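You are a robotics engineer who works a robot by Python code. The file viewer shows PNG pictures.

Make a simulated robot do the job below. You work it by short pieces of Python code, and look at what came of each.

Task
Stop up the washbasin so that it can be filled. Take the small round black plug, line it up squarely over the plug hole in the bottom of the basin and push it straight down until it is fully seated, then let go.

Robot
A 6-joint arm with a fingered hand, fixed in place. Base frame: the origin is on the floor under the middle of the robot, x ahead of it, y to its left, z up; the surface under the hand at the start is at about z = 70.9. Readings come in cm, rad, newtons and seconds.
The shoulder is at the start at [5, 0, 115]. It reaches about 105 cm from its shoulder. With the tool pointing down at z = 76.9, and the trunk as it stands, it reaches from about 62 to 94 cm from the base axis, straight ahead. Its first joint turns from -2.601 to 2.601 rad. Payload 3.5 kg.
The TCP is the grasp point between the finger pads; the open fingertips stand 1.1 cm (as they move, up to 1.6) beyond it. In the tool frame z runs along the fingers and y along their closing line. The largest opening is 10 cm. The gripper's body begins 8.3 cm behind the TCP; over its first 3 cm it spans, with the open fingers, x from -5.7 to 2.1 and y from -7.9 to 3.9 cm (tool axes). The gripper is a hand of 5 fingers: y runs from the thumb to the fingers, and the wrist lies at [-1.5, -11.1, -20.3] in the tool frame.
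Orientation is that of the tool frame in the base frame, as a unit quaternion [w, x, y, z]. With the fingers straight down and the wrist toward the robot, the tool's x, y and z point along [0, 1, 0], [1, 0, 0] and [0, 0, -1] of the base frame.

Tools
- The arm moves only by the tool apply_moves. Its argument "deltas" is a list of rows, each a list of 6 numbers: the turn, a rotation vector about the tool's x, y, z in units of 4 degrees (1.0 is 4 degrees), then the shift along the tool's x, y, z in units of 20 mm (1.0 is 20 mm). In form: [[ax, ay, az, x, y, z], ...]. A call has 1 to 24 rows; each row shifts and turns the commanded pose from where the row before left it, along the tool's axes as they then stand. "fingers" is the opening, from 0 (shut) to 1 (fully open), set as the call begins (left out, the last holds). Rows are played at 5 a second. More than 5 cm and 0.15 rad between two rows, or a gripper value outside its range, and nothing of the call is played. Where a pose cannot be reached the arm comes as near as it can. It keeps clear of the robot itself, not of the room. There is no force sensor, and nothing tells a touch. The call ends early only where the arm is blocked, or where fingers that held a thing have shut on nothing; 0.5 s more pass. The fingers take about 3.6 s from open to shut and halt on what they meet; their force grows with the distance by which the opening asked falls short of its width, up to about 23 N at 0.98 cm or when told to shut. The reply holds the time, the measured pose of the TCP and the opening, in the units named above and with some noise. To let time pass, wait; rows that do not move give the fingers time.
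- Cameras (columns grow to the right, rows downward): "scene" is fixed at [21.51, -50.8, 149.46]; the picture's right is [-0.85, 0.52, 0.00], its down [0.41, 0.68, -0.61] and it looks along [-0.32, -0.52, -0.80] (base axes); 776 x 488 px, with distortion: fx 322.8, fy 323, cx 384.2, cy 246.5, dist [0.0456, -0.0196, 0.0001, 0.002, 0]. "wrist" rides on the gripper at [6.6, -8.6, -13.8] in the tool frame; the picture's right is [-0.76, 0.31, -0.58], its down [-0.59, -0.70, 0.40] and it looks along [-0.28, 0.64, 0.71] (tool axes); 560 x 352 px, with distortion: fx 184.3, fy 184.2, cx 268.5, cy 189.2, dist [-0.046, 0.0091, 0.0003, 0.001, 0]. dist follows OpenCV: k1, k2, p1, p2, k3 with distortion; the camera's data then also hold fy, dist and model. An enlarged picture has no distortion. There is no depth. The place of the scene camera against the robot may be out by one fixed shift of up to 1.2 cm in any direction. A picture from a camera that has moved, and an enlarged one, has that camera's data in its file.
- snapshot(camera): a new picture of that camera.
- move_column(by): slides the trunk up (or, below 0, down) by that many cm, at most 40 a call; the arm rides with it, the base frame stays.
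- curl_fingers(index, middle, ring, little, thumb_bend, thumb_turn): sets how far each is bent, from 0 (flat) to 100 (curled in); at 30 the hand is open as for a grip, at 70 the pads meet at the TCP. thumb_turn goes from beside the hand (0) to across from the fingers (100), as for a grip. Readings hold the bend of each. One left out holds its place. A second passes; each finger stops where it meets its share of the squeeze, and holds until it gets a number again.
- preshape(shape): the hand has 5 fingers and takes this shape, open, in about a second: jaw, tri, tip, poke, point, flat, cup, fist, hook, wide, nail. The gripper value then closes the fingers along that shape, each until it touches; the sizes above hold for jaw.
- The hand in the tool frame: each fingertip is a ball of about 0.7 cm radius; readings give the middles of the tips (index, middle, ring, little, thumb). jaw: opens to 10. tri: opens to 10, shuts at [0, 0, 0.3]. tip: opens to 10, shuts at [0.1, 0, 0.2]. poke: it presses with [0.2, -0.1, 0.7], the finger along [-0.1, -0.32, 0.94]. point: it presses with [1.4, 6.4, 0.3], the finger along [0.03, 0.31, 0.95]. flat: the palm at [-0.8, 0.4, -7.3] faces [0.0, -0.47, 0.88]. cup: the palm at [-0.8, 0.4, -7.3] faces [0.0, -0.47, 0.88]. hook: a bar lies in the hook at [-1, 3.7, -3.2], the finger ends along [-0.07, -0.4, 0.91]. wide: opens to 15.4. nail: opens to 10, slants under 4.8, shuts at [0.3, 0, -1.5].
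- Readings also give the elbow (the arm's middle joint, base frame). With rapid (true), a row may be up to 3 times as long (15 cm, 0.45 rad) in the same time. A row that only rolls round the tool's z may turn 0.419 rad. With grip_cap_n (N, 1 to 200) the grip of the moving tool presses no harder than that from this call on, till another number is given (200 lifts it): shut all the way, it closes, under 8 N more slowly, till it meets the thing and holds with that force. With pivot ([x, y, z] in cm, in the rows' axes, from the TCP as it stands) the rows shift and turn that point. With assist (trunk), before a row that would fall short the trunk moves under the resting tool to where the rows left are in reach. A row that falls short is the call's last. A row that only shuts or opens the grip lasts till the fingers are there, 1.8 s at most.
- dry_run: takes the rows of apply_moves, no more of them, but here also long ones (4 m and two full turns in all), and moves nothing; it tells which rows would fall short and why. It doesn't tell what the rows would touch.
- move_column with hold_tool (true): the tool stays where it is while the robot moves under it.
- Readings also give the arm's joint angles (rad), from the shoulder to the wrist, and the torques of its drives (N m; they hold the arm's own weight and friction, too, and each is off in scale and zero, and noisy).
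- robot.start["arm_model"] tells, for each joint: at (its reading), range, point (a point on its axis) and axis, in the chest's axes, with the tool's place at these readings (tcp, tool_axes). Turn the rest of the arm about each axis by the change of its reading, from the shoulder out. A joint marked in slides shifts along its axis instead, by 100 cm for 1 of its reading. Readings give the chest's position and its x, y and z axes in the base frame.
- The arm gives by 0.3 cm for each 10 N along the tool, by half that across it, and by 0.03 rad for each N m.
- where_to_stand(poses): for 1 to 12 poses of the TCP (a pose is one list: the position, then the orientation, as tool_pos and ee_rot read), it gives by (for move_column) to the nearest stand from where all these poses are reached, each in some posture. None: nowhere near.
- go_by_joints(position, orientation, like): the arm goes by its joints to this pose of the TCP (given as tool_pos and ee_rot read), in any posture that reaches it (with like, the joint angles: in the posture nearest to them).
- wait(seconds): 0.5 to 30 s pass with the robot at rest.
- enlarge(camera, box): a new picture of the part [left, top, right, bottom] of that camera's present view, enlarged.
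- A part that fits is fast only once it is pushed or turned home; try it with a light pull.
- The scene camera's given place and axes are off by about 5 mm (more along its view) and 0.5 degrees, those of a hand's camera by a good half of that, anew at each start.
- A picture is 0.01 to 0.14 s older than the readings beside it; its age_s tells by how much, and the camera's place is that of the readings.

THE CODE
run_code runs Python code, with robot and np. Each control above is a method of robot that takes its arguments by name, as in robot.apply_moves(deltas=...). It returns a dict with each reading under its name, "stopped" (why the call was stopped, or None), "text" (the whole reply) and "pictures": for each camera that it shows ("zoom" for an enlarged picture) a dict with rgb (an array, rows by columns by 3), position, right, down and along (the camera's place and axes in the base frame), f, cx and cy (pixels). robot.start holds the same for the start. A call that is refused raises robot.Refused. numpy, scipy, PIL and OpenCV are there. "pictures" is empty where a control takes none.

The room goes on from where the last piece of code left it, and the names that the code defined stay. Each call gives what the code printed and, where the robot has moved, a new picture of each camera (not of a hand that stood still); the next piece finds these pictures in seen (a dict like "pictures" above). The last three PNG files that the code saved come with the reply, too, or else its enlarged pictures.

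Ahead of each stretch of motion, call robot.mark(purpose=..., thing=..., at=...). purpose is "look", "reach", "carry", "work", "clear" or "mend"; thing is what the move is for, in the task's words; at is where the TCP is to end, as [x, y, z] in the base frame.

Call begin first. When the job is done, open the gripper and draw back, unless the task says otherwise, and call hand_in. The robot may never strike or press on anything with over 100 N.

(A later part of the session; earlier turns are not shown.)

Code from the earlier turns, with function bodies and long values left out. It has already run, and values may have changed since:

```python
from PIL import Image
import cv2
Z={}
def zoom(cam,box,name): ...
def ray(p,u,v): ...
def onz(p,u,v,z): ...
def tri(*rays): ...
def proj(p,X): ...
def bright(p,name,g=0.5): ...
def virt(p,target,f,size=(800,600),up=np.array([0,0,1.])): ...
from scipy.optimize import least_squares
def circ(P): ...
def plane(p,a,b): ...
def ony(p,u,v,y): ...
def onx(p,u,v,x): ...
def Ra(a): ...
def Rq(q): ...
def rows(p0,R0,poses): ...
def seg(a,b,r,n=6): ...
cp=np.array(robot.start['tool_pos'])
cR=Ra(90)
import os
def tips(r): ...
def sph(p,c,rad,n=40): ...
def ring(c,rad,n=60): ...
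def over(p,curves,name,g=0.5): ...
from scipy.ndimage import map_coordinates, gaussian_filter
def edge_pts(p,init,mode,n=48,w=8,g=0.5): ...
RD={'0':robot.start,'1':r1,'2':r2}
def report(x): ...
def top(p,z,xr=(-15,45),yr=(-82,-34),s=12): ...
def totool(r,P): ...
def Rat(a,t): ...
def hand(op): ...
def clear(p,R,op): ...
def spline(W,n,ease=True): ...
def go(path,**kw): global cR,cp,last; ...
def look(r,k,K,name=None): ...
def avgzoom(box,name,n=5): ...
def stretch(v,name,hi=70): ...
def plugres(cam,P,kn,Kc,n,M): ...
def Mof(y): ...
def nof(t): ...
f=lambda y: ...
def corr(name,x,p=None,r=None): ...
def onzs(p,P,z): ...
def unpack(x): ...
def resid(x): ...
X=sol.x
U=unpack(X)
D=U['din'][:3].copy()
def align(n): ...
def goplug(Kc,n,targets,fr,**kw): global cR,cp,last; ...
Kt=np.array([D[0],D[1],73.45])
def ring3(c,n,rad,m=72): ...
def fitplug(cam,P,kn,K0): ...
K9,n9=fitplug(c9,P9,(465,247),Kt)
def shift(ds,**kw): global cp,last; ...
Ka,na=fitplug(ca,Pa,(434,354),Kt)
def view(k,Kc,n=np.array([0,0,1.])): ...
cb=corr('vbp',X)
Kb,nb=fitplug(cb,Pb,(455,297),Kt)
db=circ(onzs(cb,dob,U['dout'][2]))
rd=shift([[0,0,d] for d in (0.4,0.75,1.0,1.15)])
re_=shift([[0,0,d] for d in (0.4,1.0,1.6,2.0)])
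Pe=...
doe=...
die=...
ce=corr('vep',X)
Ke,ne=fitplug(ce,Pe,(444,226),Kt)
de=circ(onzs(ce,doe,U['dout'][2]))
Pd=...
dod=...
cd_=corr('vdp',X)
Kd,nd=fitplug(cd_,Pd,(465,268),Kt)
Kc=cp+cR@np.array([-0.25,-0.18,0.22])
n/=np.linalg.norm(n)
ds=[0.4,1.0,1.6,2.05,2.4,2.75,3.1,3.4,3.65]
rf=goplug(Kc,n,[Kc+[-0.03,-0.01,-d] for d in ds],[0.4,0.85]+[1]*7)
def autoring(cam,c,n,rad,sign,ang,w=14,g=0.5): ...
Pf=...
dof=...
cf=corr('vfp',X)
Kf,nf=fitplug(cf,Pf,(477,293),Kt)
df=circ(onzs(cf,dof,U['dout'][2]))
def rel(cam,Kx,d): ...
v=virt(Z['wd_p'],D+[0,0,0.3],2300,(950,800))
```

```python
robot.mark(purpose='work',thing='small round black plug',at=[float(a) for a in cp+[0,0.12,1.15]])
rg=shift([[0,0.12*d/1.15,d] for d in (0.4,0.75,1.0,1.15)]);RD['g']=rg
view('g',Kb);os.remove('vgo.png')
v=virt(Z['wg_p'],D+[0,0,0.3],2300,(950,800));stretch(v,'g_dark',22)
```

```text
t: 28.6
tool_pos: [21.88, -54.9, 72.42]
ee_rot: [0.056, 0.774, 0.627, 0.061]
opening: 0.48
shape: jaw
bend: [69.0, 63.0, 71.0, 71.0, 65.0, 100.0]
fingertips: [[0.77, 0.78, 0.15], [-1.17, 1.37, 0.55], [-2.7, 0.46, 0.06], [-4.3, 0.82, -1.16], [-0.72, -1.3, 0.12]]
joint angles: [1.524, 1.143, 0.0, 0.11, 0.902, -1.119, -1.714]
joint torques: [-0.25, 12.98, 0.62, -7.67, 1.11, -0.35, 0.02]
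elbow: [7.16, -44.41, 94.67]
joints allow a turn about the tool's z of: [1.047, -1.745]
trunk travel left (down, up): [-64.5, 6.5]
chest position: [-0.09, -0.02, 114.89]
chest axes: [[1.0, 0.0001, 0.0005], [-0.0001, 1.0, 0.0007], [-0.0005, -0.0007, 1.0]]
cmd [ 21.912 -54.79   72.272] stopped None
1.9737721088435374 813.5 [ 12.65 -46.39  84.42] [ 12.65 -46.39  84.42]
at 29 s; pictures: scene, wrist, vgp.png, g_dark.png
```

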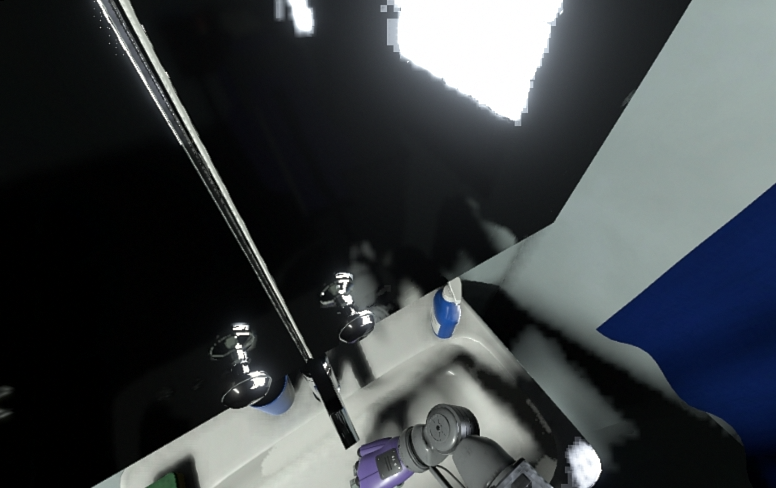

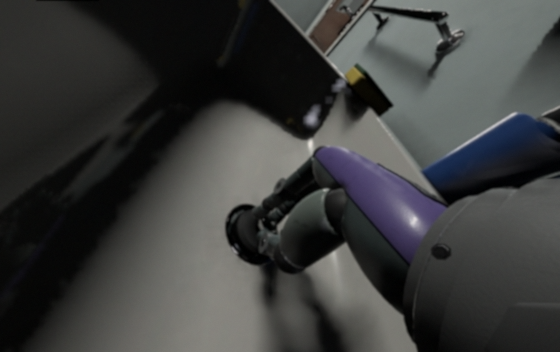

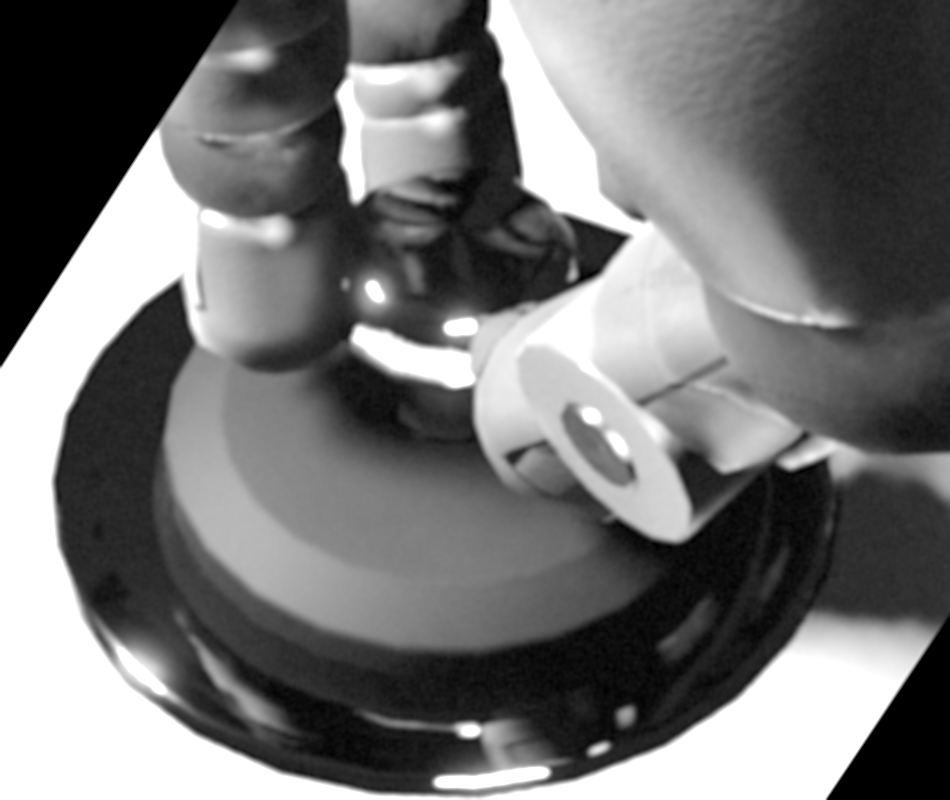

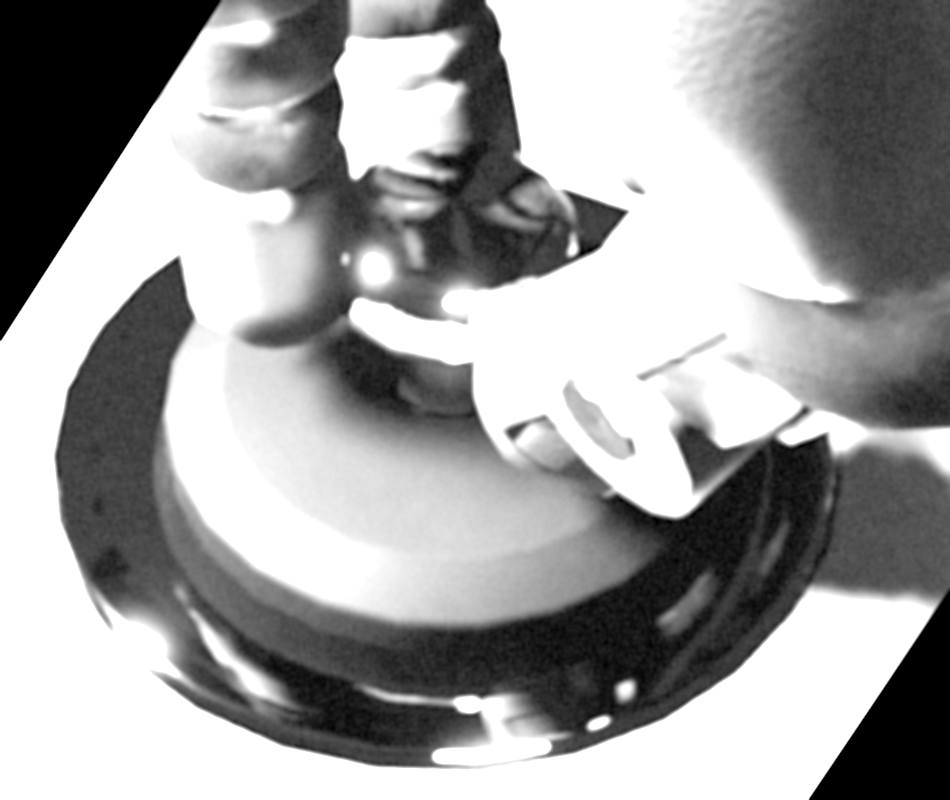

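```python
def measure(k,K0,n0=np.array([0,0,1.]),src=None,save=False,ta=(-118,42),ca=(-112,28),da=None):
    v=virt(Z[src or 'w%s_p'%k],D+[0,0,0.8],2300,(1000,950));Z['v%sm'%k]=v;cam=corr('v%sm'%k,X)
    c=np.array([21.78,-55.05,70.33]);R=3.28
    if da is None: da=np.r_[np.arange(-130,80,3.)]
    for w in (22,8):
        P=autoring(cam,c,np.array([0,0,1.]),R,1,da,w);Q=onzs(cam,P,c[2]);d=circ(Q)
        ok=np.abs(np.linalg.norm(Q[:,:2]-d[:2],axis=1)-d[2])<max(2*d[3],0.03);d=circ(Q[ok]);c[:2]=d[:2];R=d[2]
    Kx=np.array(K0,float);n=n0
    for w in (16,9,6):
        PP={'top':autoring(cam,Kx+n*U['M']['top'][0],n,U['M']['top'][1],-1,np.arange(*ta,2.5),w),'cre':autoring(cam,Kx+n*U['M']['cre'][0],n,U['M']['cre'][1],1,np.arange(*ca,2.5),w)}
        s=least_squares(lambda y:np.r_[plugres(cam,PP,None,y[:3],nof(y[3:]),U['M'])/0.02,(y[3:]-n0[:2])/0.02],np.r_[Kx,n[:2]],loss='soft_l1');Kx=s.x[:3];n=nof(s.x[3:])
    base=Kx-2.09*n;o=cam['position'];B=o+(base-o)*(70.25-o[2])/(base[2]-o[2])
    print(k,'drain',d,'| base-drain',base-c,'n',n[:2],'| offset if on ring',B[:2]-c[:2],'rms',round(np.std(s.fun)*0.02,3))
    if save:
        im=(255*(np.clip(cam['rgb'],0,255)/255.)**0.45).astype(np.uint8).copy()
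        for q in list(np.array(P)[ok])+PP['top']+PP['cre']: cv2.circle(im,(int(round(q[0])),int(round(q[1]))),1,(255,0,0),-1)
        Image.fromarray(im).save('m%s.png'%k)
    return Kx,n,c
for k,K0,n0 in [('9',K9,n9),('a',Ka,na),('b',Kb,nb),('c',Kb+[0.04,0.04,0],nb),('d',Kd,nd),('e',Ke,ne),('f',Kf,nf*[0,0,1]),('g',Kb+[0.15,-0.2,0],nb)]:
    measure(k,K0,n0,save=k in 'cg')
```

```text
9 drain [ 21.745 -55.116   3.303   0.013] | base-drain [-0.252  0.095  1.349] n [0.    0.012] | offset if on ring [ 0.659 -0.79 ] rms 0.018
a drain [ 21.798 -54.929   3.262   0.02 ] | base-drain [-0.006 -0.032 -0.058] n [0.009 0.024] | offset if on ring [ 0.007 -0.045] rms 0.018
b drain [ 21.762 -55.027   3.261   0.021] | base-drain [-0.138  0.007  0.113] n [0.016 0.028] | offset if on ring [-0.014 -0.114] rms 0.018
c drain [ 21.821 -54.978   3.255   0.022] | base-drain [-0.094 -0.024  0.051] n [0.014 0.019] | offset if on ring [-0.008 -0.108] rms 0.017
d drain [ 21.724 -55.038   3.249   0.021] | base-drain [-0.075 -0.178  0.332] n [0.011 0.043] | offset if on ring [ 0.192 -0.439] rms 0.018
e drain [ 21.713 -54.968   3.271   0.014] | base-drain [-0.177 -0.064  2.577] n [0.056 0.085] | offset if on ring [ 1.529 -1.76 ] rms 0.018
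f drain [ 21.655 -54.974   3.27    0.014] | base-drain [ 0.006 -0.278  0.044] n [0.006 0.034] | offset if on ring [ 0.089 -0.355] rms 0.018
g drain [ 21.791 -55.039   3.272   0.014] | base-drain [ 0.082 -0.173  0.062] n [0.004 0.018] | offset if on ring [ 0.176 -0.26 ] rms 0.019
at 29 s; pictures: mc.png, mg.png
```

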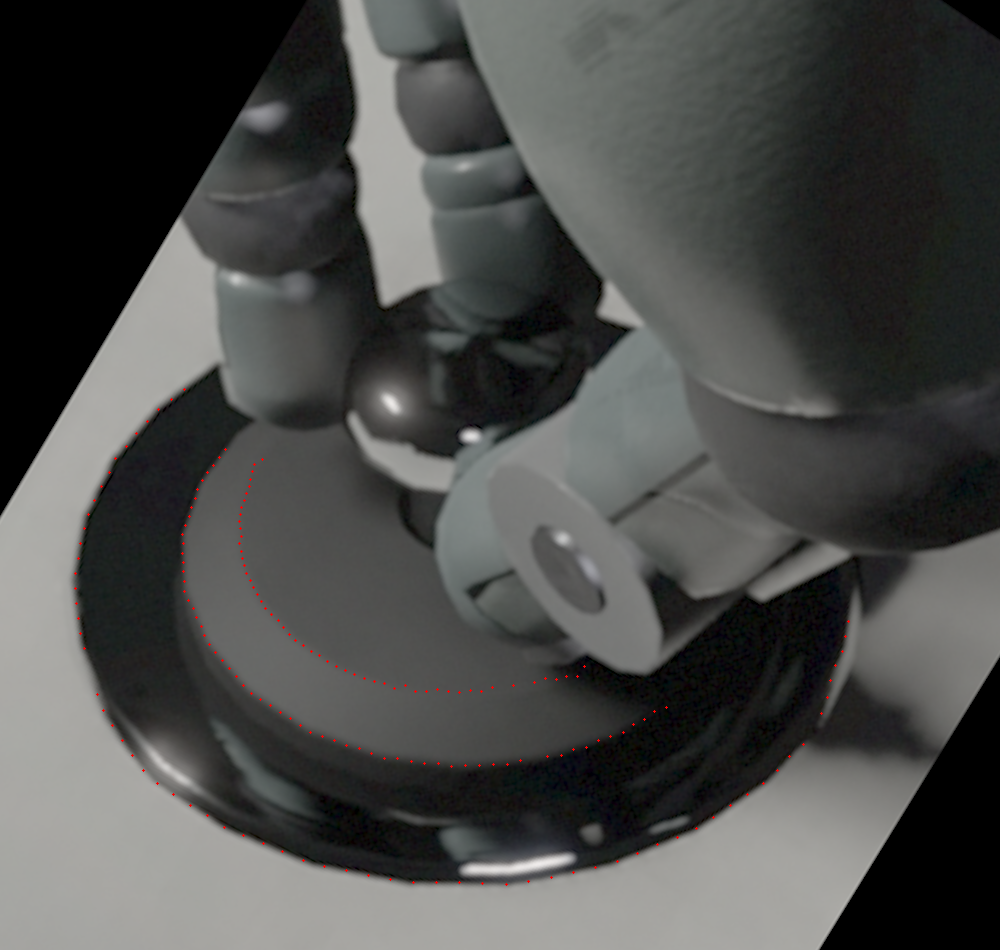

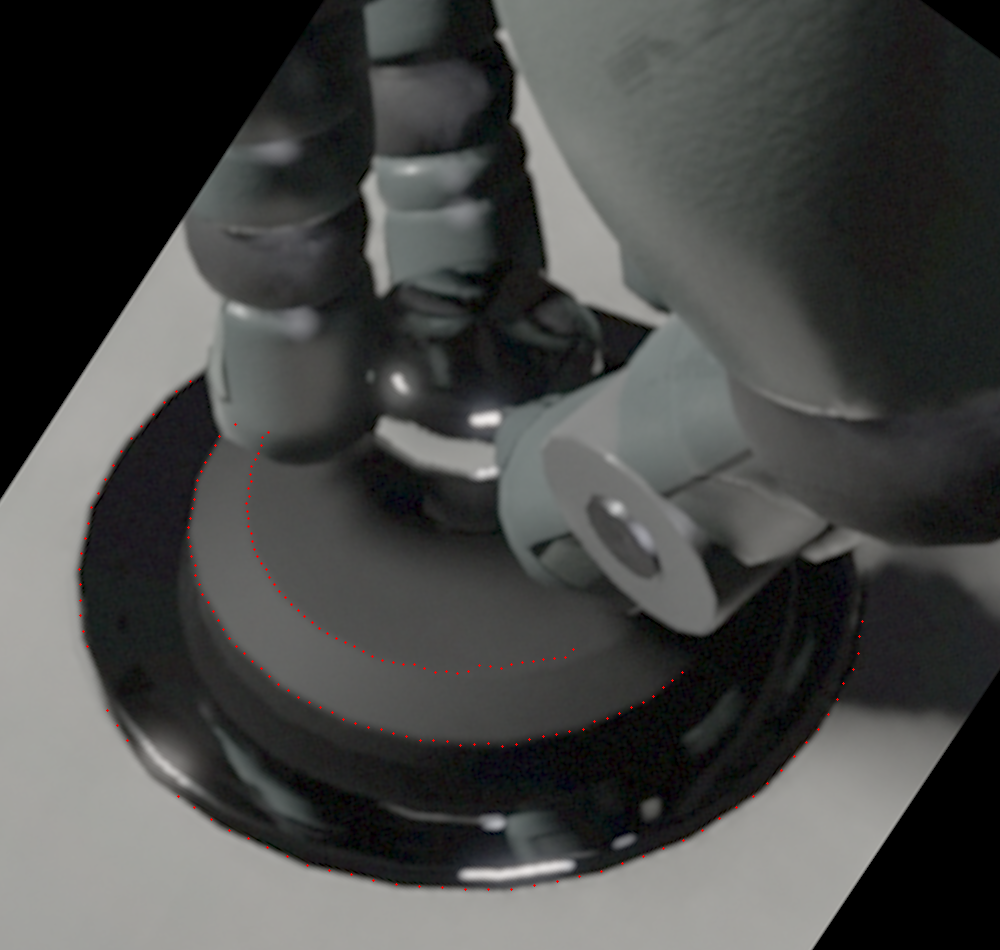

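```python
rh=shift([[0,0,0.1],[0,0,0.2]]);RD['h']=rh
view('h',Kb);os.remove('vho.png');os.remove('vhp.png')
v=virt(Z['wh_p'],D+[0,0,0.3],2300,(950,800));stretch(v,'h_dark',22)
measure('h',Kb+[0.15,-0.2,0.1],nb,save=True);
```

```text
t: 29.2
tool_pos: [22.09, -54.85, 72.64]
ee_rot: [0.057, 0.774, 0.627, 0.062]
opening: 0.47
shape: jaw
bend: [69.0, 64.0, 71.0, 71.0, 65.0, 100.0]
fingertips: [[0.77, 0.78, 0.15], [-1.17, 1.37, 0.55], [-2.7, 0.46, 0.06], [-4.3, 0.82, -1.16], [-0.67, -1.43, 0.09]]
joint angles: [1.522, 1.145, 0.0, 0.11, 0.902, -1.119, -1.71]
joint torques: [-0.45, 14.17, 0.3, -7.23, 1.08, -0.24, 0.1]
elbow: [7.1, -44.63, 94.91]
joints allow a turn about the tool's z of: [1.047, -1.745]
trunk travel left (down, up): [-64.5, 6.5]
chest position: [-0.08, -0.01, 114.91]
chest axes: [[1.0, 0.0, 0.0004], [0.0, 1.0, 0.0007], [-0.0004, -0.0007, 1.0]]
cmd [ 21.912 -54.79   72.472] stopped None
0.965530612244898 813.5 [ 12.73 -46.45  84.58] [ 12.73 -46.45  84.58]
h drain [ 21.779 -55.103   3.274   0.014] | base-drain [ 0.274 -0.103 -0.092] n [-0.009 -0.092] | offset if on ring [ 0.266 -0.096] rms 0.022
at 29 s; pictures: scene, wrist, h_dark.png, mh.png
```

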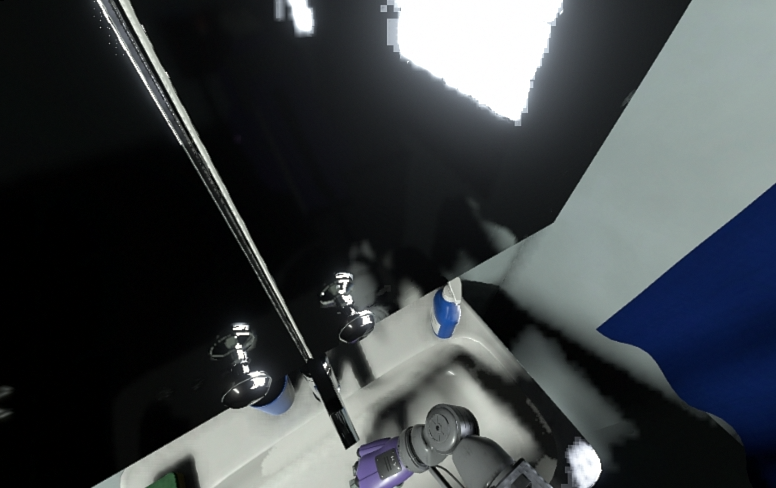

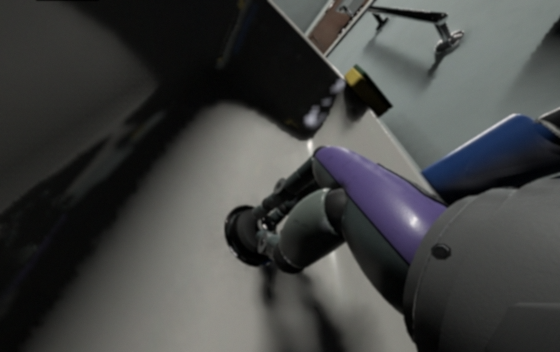

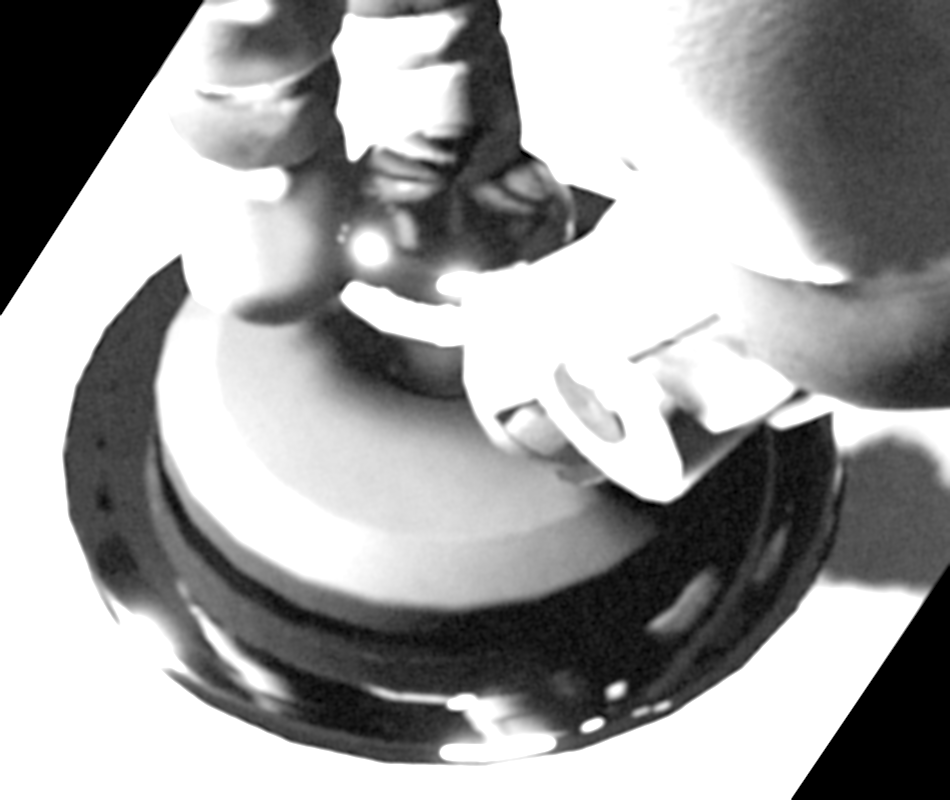

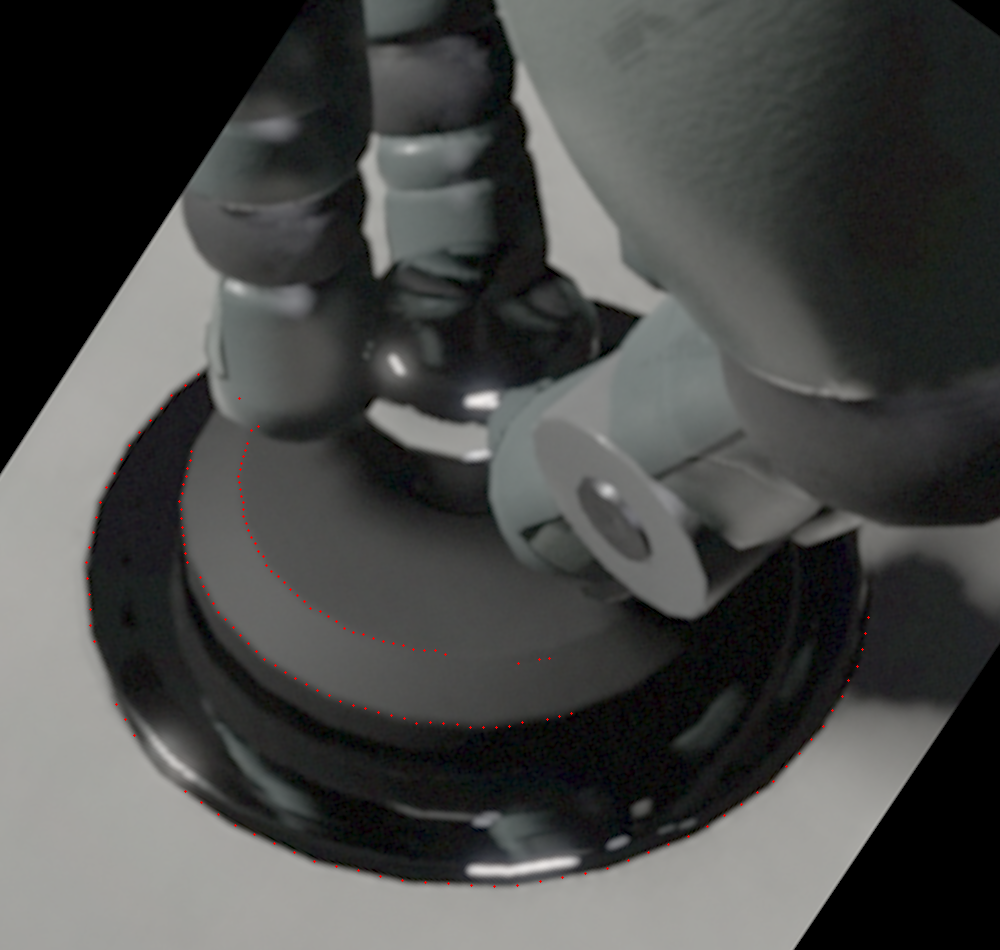

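```python
robot.mark(purpose='work',thing='small round black plug',at=[21.76,-54.68,72.15])
t=np.array([21.76,-54.68,72.15])-cp
ri=shift([[t[0],t[1],0],[t[0],t[1],t[2]*0.6],t],grip_cap_n=12);RD['i']=ri
def chk(k,K0):
    view(k,Kb);os.remove('v%so.png'%k);os.remove('v%sp.png'%k)
    v=virt(Z['w%s_p'%k],D+[0,0,0.3],2300,(950,800));stretch(v,'%s_dark'%k,26)
    return measure(k,K0,np.array([0,0,1.]),save=True)
chk('i',Kb+[0.05,-0.05,0.05]);
```

```text
t: 30.3
tool_pos: [21.93, -54.66, 72.29]
ee_rot: [0.058, 0.774, 0.627, 0.061]
opening: 0.77
shape: jaw
bend: [68.0, 63.0, 71.0, 71.0, 65.0, 100.0]
fingertips: [[0.58, 1.01, 0.28], [-1.18, 1.38, 0.63], [-2.7, 0.46, 0.06], [-4.3, 0.82, -1.16], [-0.67, -1.43, 0.09]]
joint angles: [1.524, 1.141, 0.0, 0.11, 0.904, -1.117, -1.717]
joint torques: [-0.36, 11.92, -0.21, -6.97, 0.46, -0.09, 0.01]
elbow: [6.97, -44.5, 94.33]
joints allow a turn about the tool's z of: [1.047, -1.745]
trunk travel left (down, up): [-64.5, 6.5]
chest position: [-0.09, 0.01, 114.92]
chest axes: [[1.0, 0.0, 0.0005], [0.0, 1.0, 0.0005], [-0.0005, -0.0005, 1.0]]
cmd [ 21.76 -54.68  72.15] stopped None
7.021811224489796 813.5 [ 12.54 -46.2   84.38] [ 12.54 -46.2   84.38]
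i drain [ 21.673 -55.002   3.253   0.022] | base-drain [-0.108 -0.038  0.255] n [0.024 0.046] | offset if on ring [ 0.111 -0.246] rms 0.019
at 30 s; pictures: scene, wrist, i_dark.png, mi.png
```

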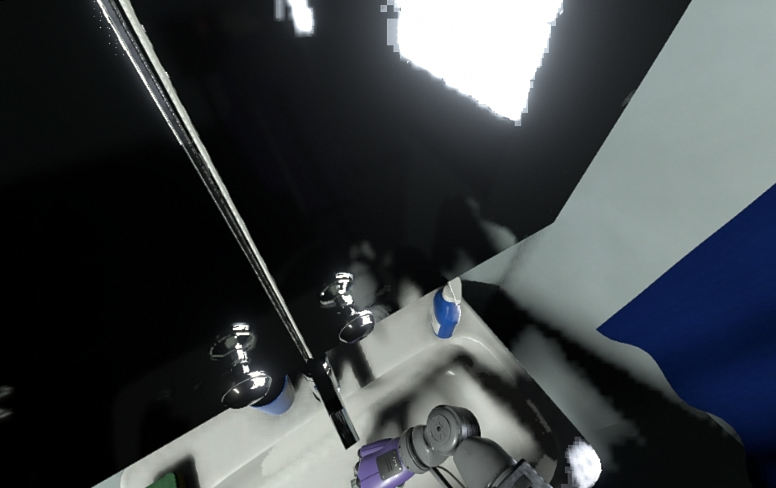

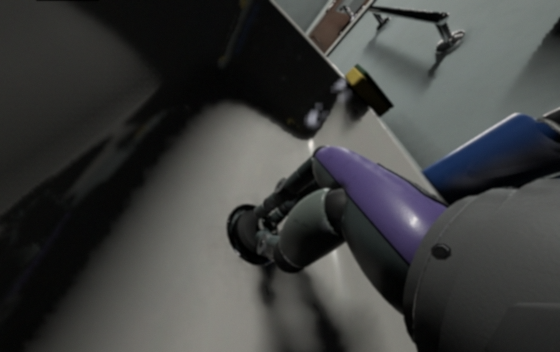

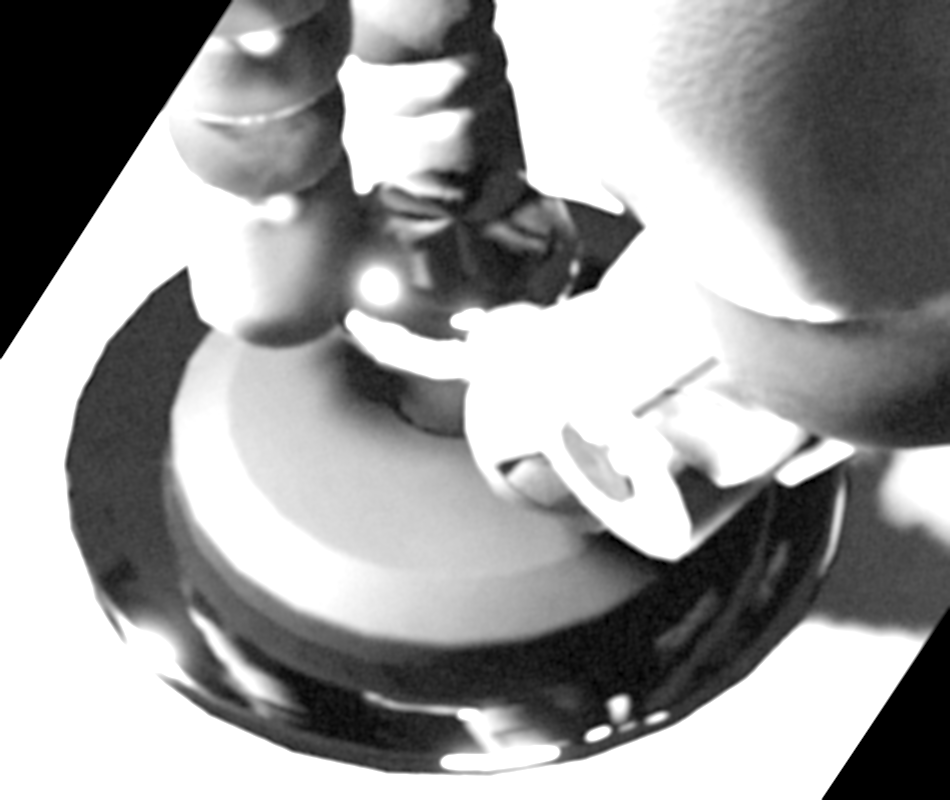

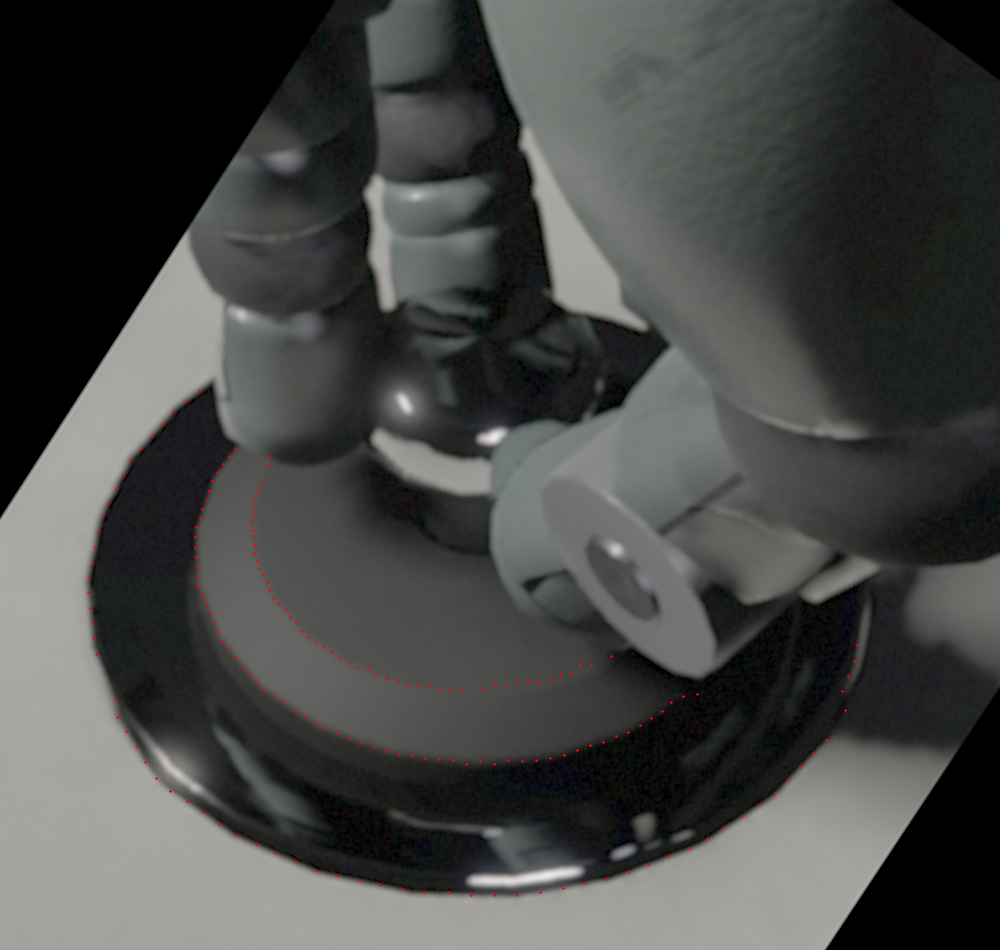

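```python
robot.mark(purpose='work',thing='small round black plug',at=[21.75,-54.68,72.0])
rj=shift([[-0.04*d/1.5,0,-d] for d in (0.25,0.5,0.75,1.0,1.25,1.5)]);RD['j']=rj
chk('j',Kb+[0.05,-0.05,0.05]);
```

```text
t: 31.8
tool_pos: [21.71, -54.66, 71.98]
ee_rot: [0.06, 0.774, 0.627, 0.061]
opening: 1.07
shape: jaw
bend: [67.0, 62.0, 71.0, 71.0, 64.0, 100.0]
fingertips: [[0.74, 1.16, 0.24], [-1.21, 1.43, 0.67], [-2.7, 0.46, 0.06], [-4.3, 0.82, -1.16], [-0.54, -1.25, 0.04]]
joint angles: [1.527, 1.134, 0.0, 0.112, 0.908, -1.114, -1.726]
joint torques: [-0.58, -3.38, 0.58, 3.44, -3.74, 1.71, -0.23]
elbow: [7.15, -44.82, 94.2]
joints allow a turn about the tool's z of: [1.047, -1.745]
trunk travel left (down, up): [-64.5, 6.5]
chest position: [-0.14, 0.08, 115.12]
chest axes: [[1.0, -0.0001, 0.0014], [0.0001, 1.0, -0.0015], [-0.0014, 0.0015, 1.0]]
cmd [ 21.72 -54.68  70.65] stopped None
1.5351870748299319 813.5 [ 12.45 -46.16  84.06] [ 12.45 -46.16  84.06]
j drain [ 21.772 -55.026   3.251   0.022] | base-drain [-0.121 -0.054  0.268] n [0.02  0.051] | offset if on ring [ 0.116 -0.277] rms 0.017
at 32 s; pictures: scene, wrist, j_dark.png, mj.png
```

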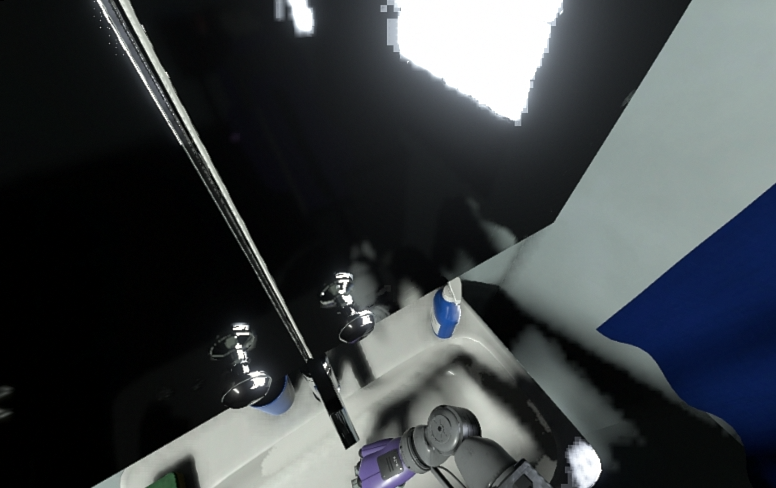

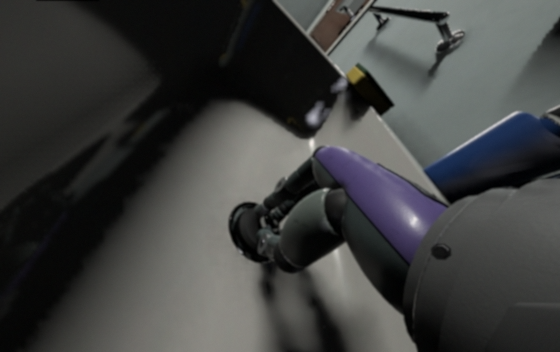

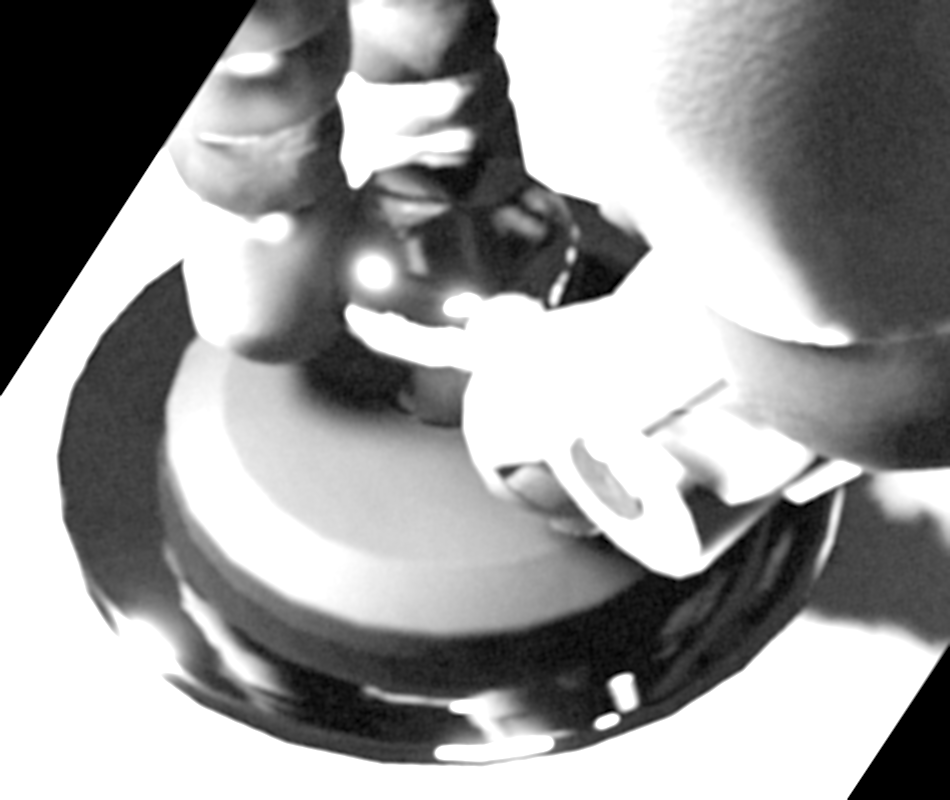

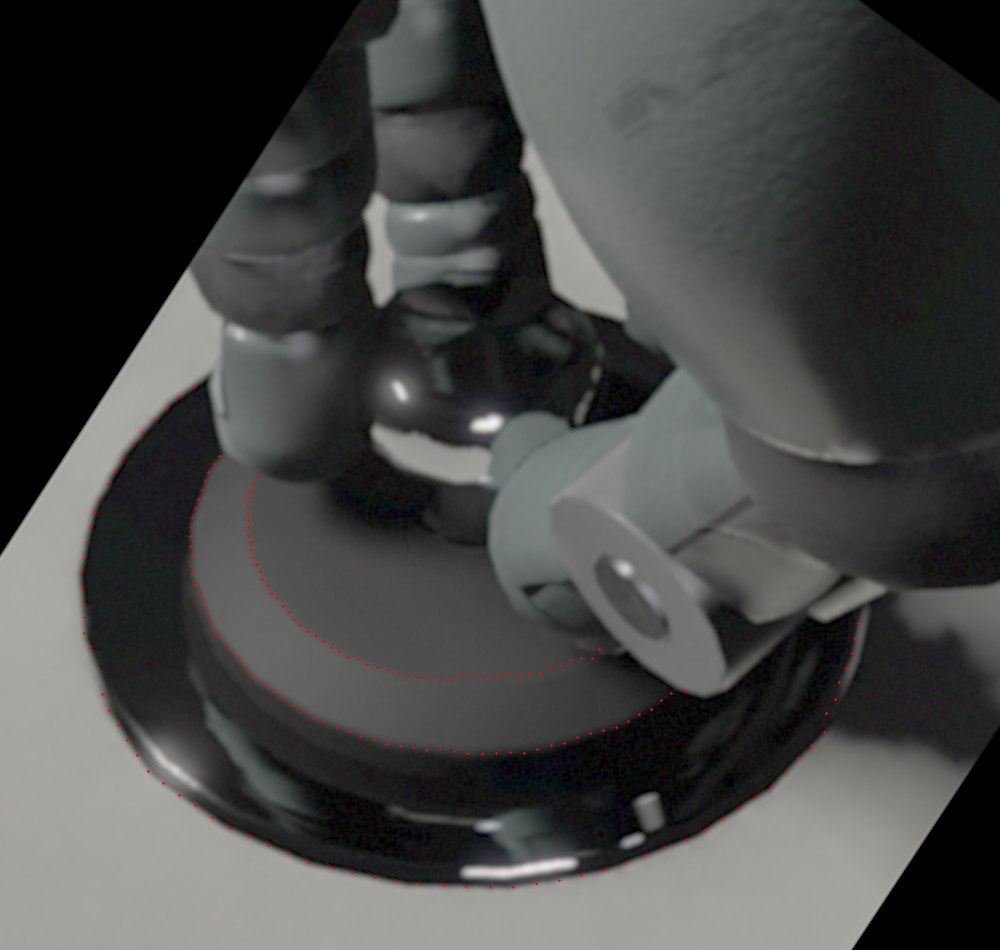

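```python
def strip(k,K0):
    import io,contextlib
    with contextlib.redirect_stdout(io.StringIO()): Kx,n,c=measure(k,K0)
    cam=corr('v%sm'%k,X);G=gaussian_filter(np.clip(cam['rgb'].mean(2),0,255),1.0)
    ct=Kx+n*U['M']['top'][0];a=cam['position']-ct;a-=n*(a@n);a/=np.linalg.norm(a);b=np.cross(n,a)
    ts=np.radians(np.linspace(-75,60,900));hs=np.linspace(0.1,-0.9,120)
    P=ct+2.372*(np.cos(ts)[None,:,None]*a+np.sin(ts)[None,:,None]*b)+hs[:,None,None]*n
    uv=proj(cam,P.reshape(-1,3));I=map_coordinates(G,[uv[:,1],uv[:,0]],order=1).reshape(120,900)
    I=gaussian_filter(I,(0.5,8));ref=gaussian_filter(I[22:32].mean(0),15);I=I/ref
    im=np.clip((I-0.4)/0.9,0,1)*255;im=np.dstack([im]*3).astype(np.uint8).copy()
    for h in (0,-0.3,-0.6): yy=int((0.1-h)*119);im[yy,::12]=(255,0,0)
    cv2.putText(im,k,(5,110),0,0.8,(255,255,0),2);return im
Image.fromarray(np.vstack([strip(k,K0) for k,K0 in [('a',Ka),('b',Kb),('c',Kb+[0.04,0.04,0]),('d',Kd),('f',Kb+[0.0,-0.2,0]),('g',Kb+[0.15,-0.2,0]),('i',Kb+[0.05,-0.05,0.05]),('j',Kb+[0.05,-0.05,0.05])]])).save('strips.png')
```

```text
at 32 s; pictures: strips.png
```

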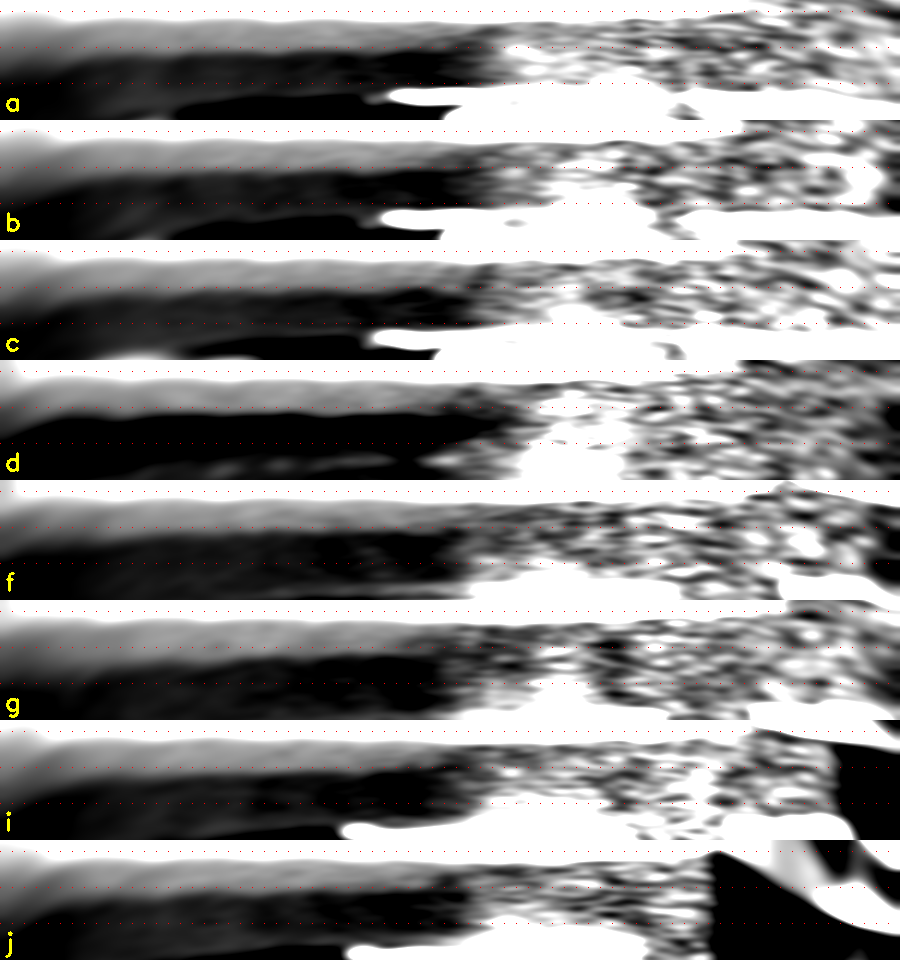

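```python
robot.mark(purpose='work',thing='small round black plug',at=[21.72,-54.68,72.22])
rk=shift([[0,0,d] for d in (0.45,0.9,1.25,1.45,1.57)]);RD['k']=rk
chk('k',Kb+[0.05,-0.05,0.05]);
```

```text
t: 33.3
tool_pos: [21.76, -54.72, 72.27]
ee_rot: [0.057, 0.774, 0.627, 0.061]
opening: 0.86
shape: jaw
bend: [67.0, 63.0, 71.0, 71.0, 65.0, 100.0]
fingertips: [[0.63, 1.06, 0.32], [-1.24, 1.41, 0.62], [-2.7, 0.46, 0.06], [-4.3, 0.82, -1.16], [-0.51, -1.41, 0.09]]
joint angles: [1.525, 1.141, 0.0, 0.11, 0.902, -1.119, -1.716]
joint torques: [-0.4, 12.43, -0.39, -7.33, 0.83, -0.33, 0.04]
elbow: [7.21, -44.64, 94.55]
joints allow a turn about the tool's z of: [1.047, -1.745]
trunk travel left (down, up): [-64.5, 6.5]
chest position: [-0.08, -0.09, 114.88]
chest axes: [[1.0, 0.0, 0.0005], [0.0, 1.0, 0.0006], [-0.0005, -0.0006, 1.0]]
cmd [ 21.72 -54.68  72.22] stopped None
2.604450680272109 813.5 [ 12.49 -46.43  84.45] [ 12.49 -46.43  84.45]
k drain [ 21.777 -55.153   3.263   0.021] | base-drain [ 0.316 -0.331 -0.287] n [-0.061  0.171] | offset if on ring [ 0.178 -0.205] rms 0.028
at 33 s; pictures: scene, wrist, k_dark.png, mk.png
```

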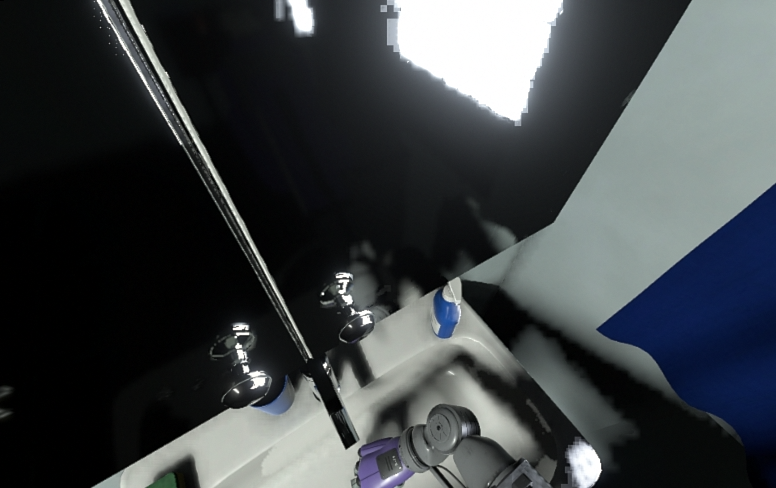

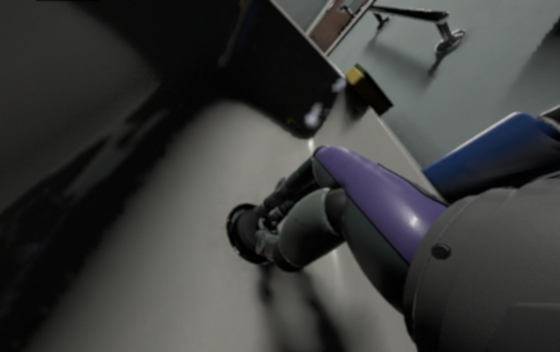

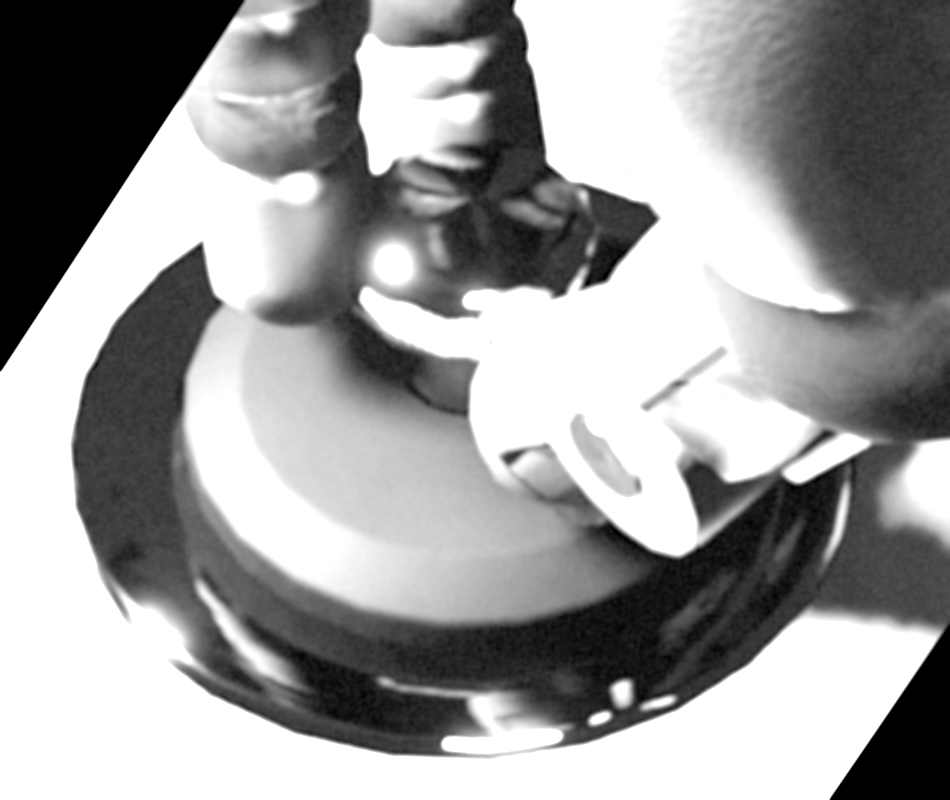

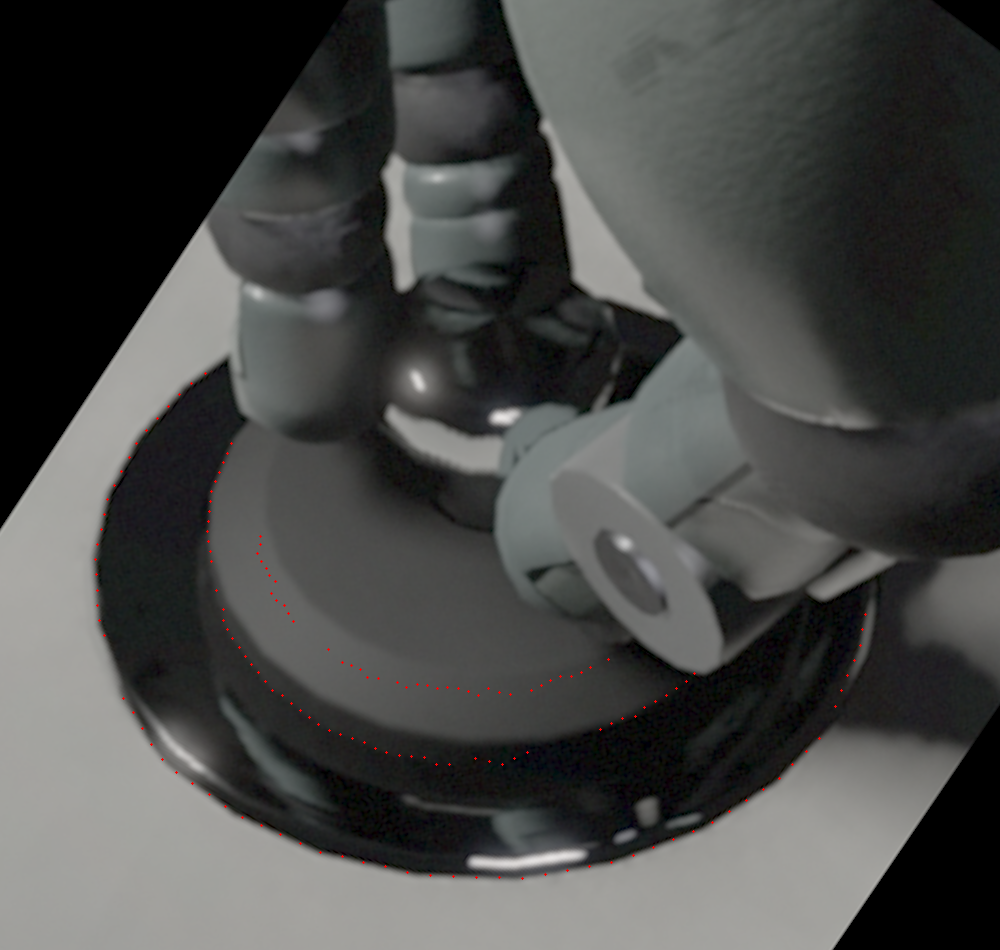

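```python
rl=shift([[0,0,0.12],[0,0,0.23]]);RD['l']=rl
chk('l',Kb+[0.1,-0.15,0.15]);
```

```text
t: 34.0
tool_pos: [21.78, -54.75, 72.43]
ee_rot: [0.057, 0.774, 0.627, 0.061]
opening: 0.85
shape: jaw
bend: [67.0, 64.0, 71.0, 71.0, 65.0, 100.0]
fingertips: [[0.63, 1.06, 0.32], [-1.19, 1.31, 0.53], [-2.7, 0.46, 0.06], [-4.3, 0.82, -1.16], [-0.36, -1.42, 0.27]]
joint angles: [1.525, 1.145, 0.0, 0.108, 0.902, -1.121, -1.714]
joint torques: [-0.93, 13.32, 0.18, -7.69, 1.15, -0.24, 0.04]
elbow: [6.99, -44.33, 94.91]
joints allow a turn about the tool's z of: [1.047, -1.745]
trunk travel left (down, up): [-64.5, 6.5]
chest position: [-0.08, -0.1, 114.88]
chest axes: [[1.0, 0.0, 0.0005], [0.0, 1.0, 0.0007], [-0.0005, -0.0007, 1.0]]
cmd [ 21.72 -54.68  72.45] stopped None
2.8314285714285714 813.5 [ 12.6  -46.27  84.71] [ 12.6  -46.27  84.71]
l drain [ 21.911 -55.085   3.28    0.023] | base-drain [-0.308  0.106  0.811] n [-0.006  0.11 ] | offset if on ring [ 0.281 -0.447] rms 0.019
at 34 s; pictures: scene, wrist, l_dark.png, ml.png
```

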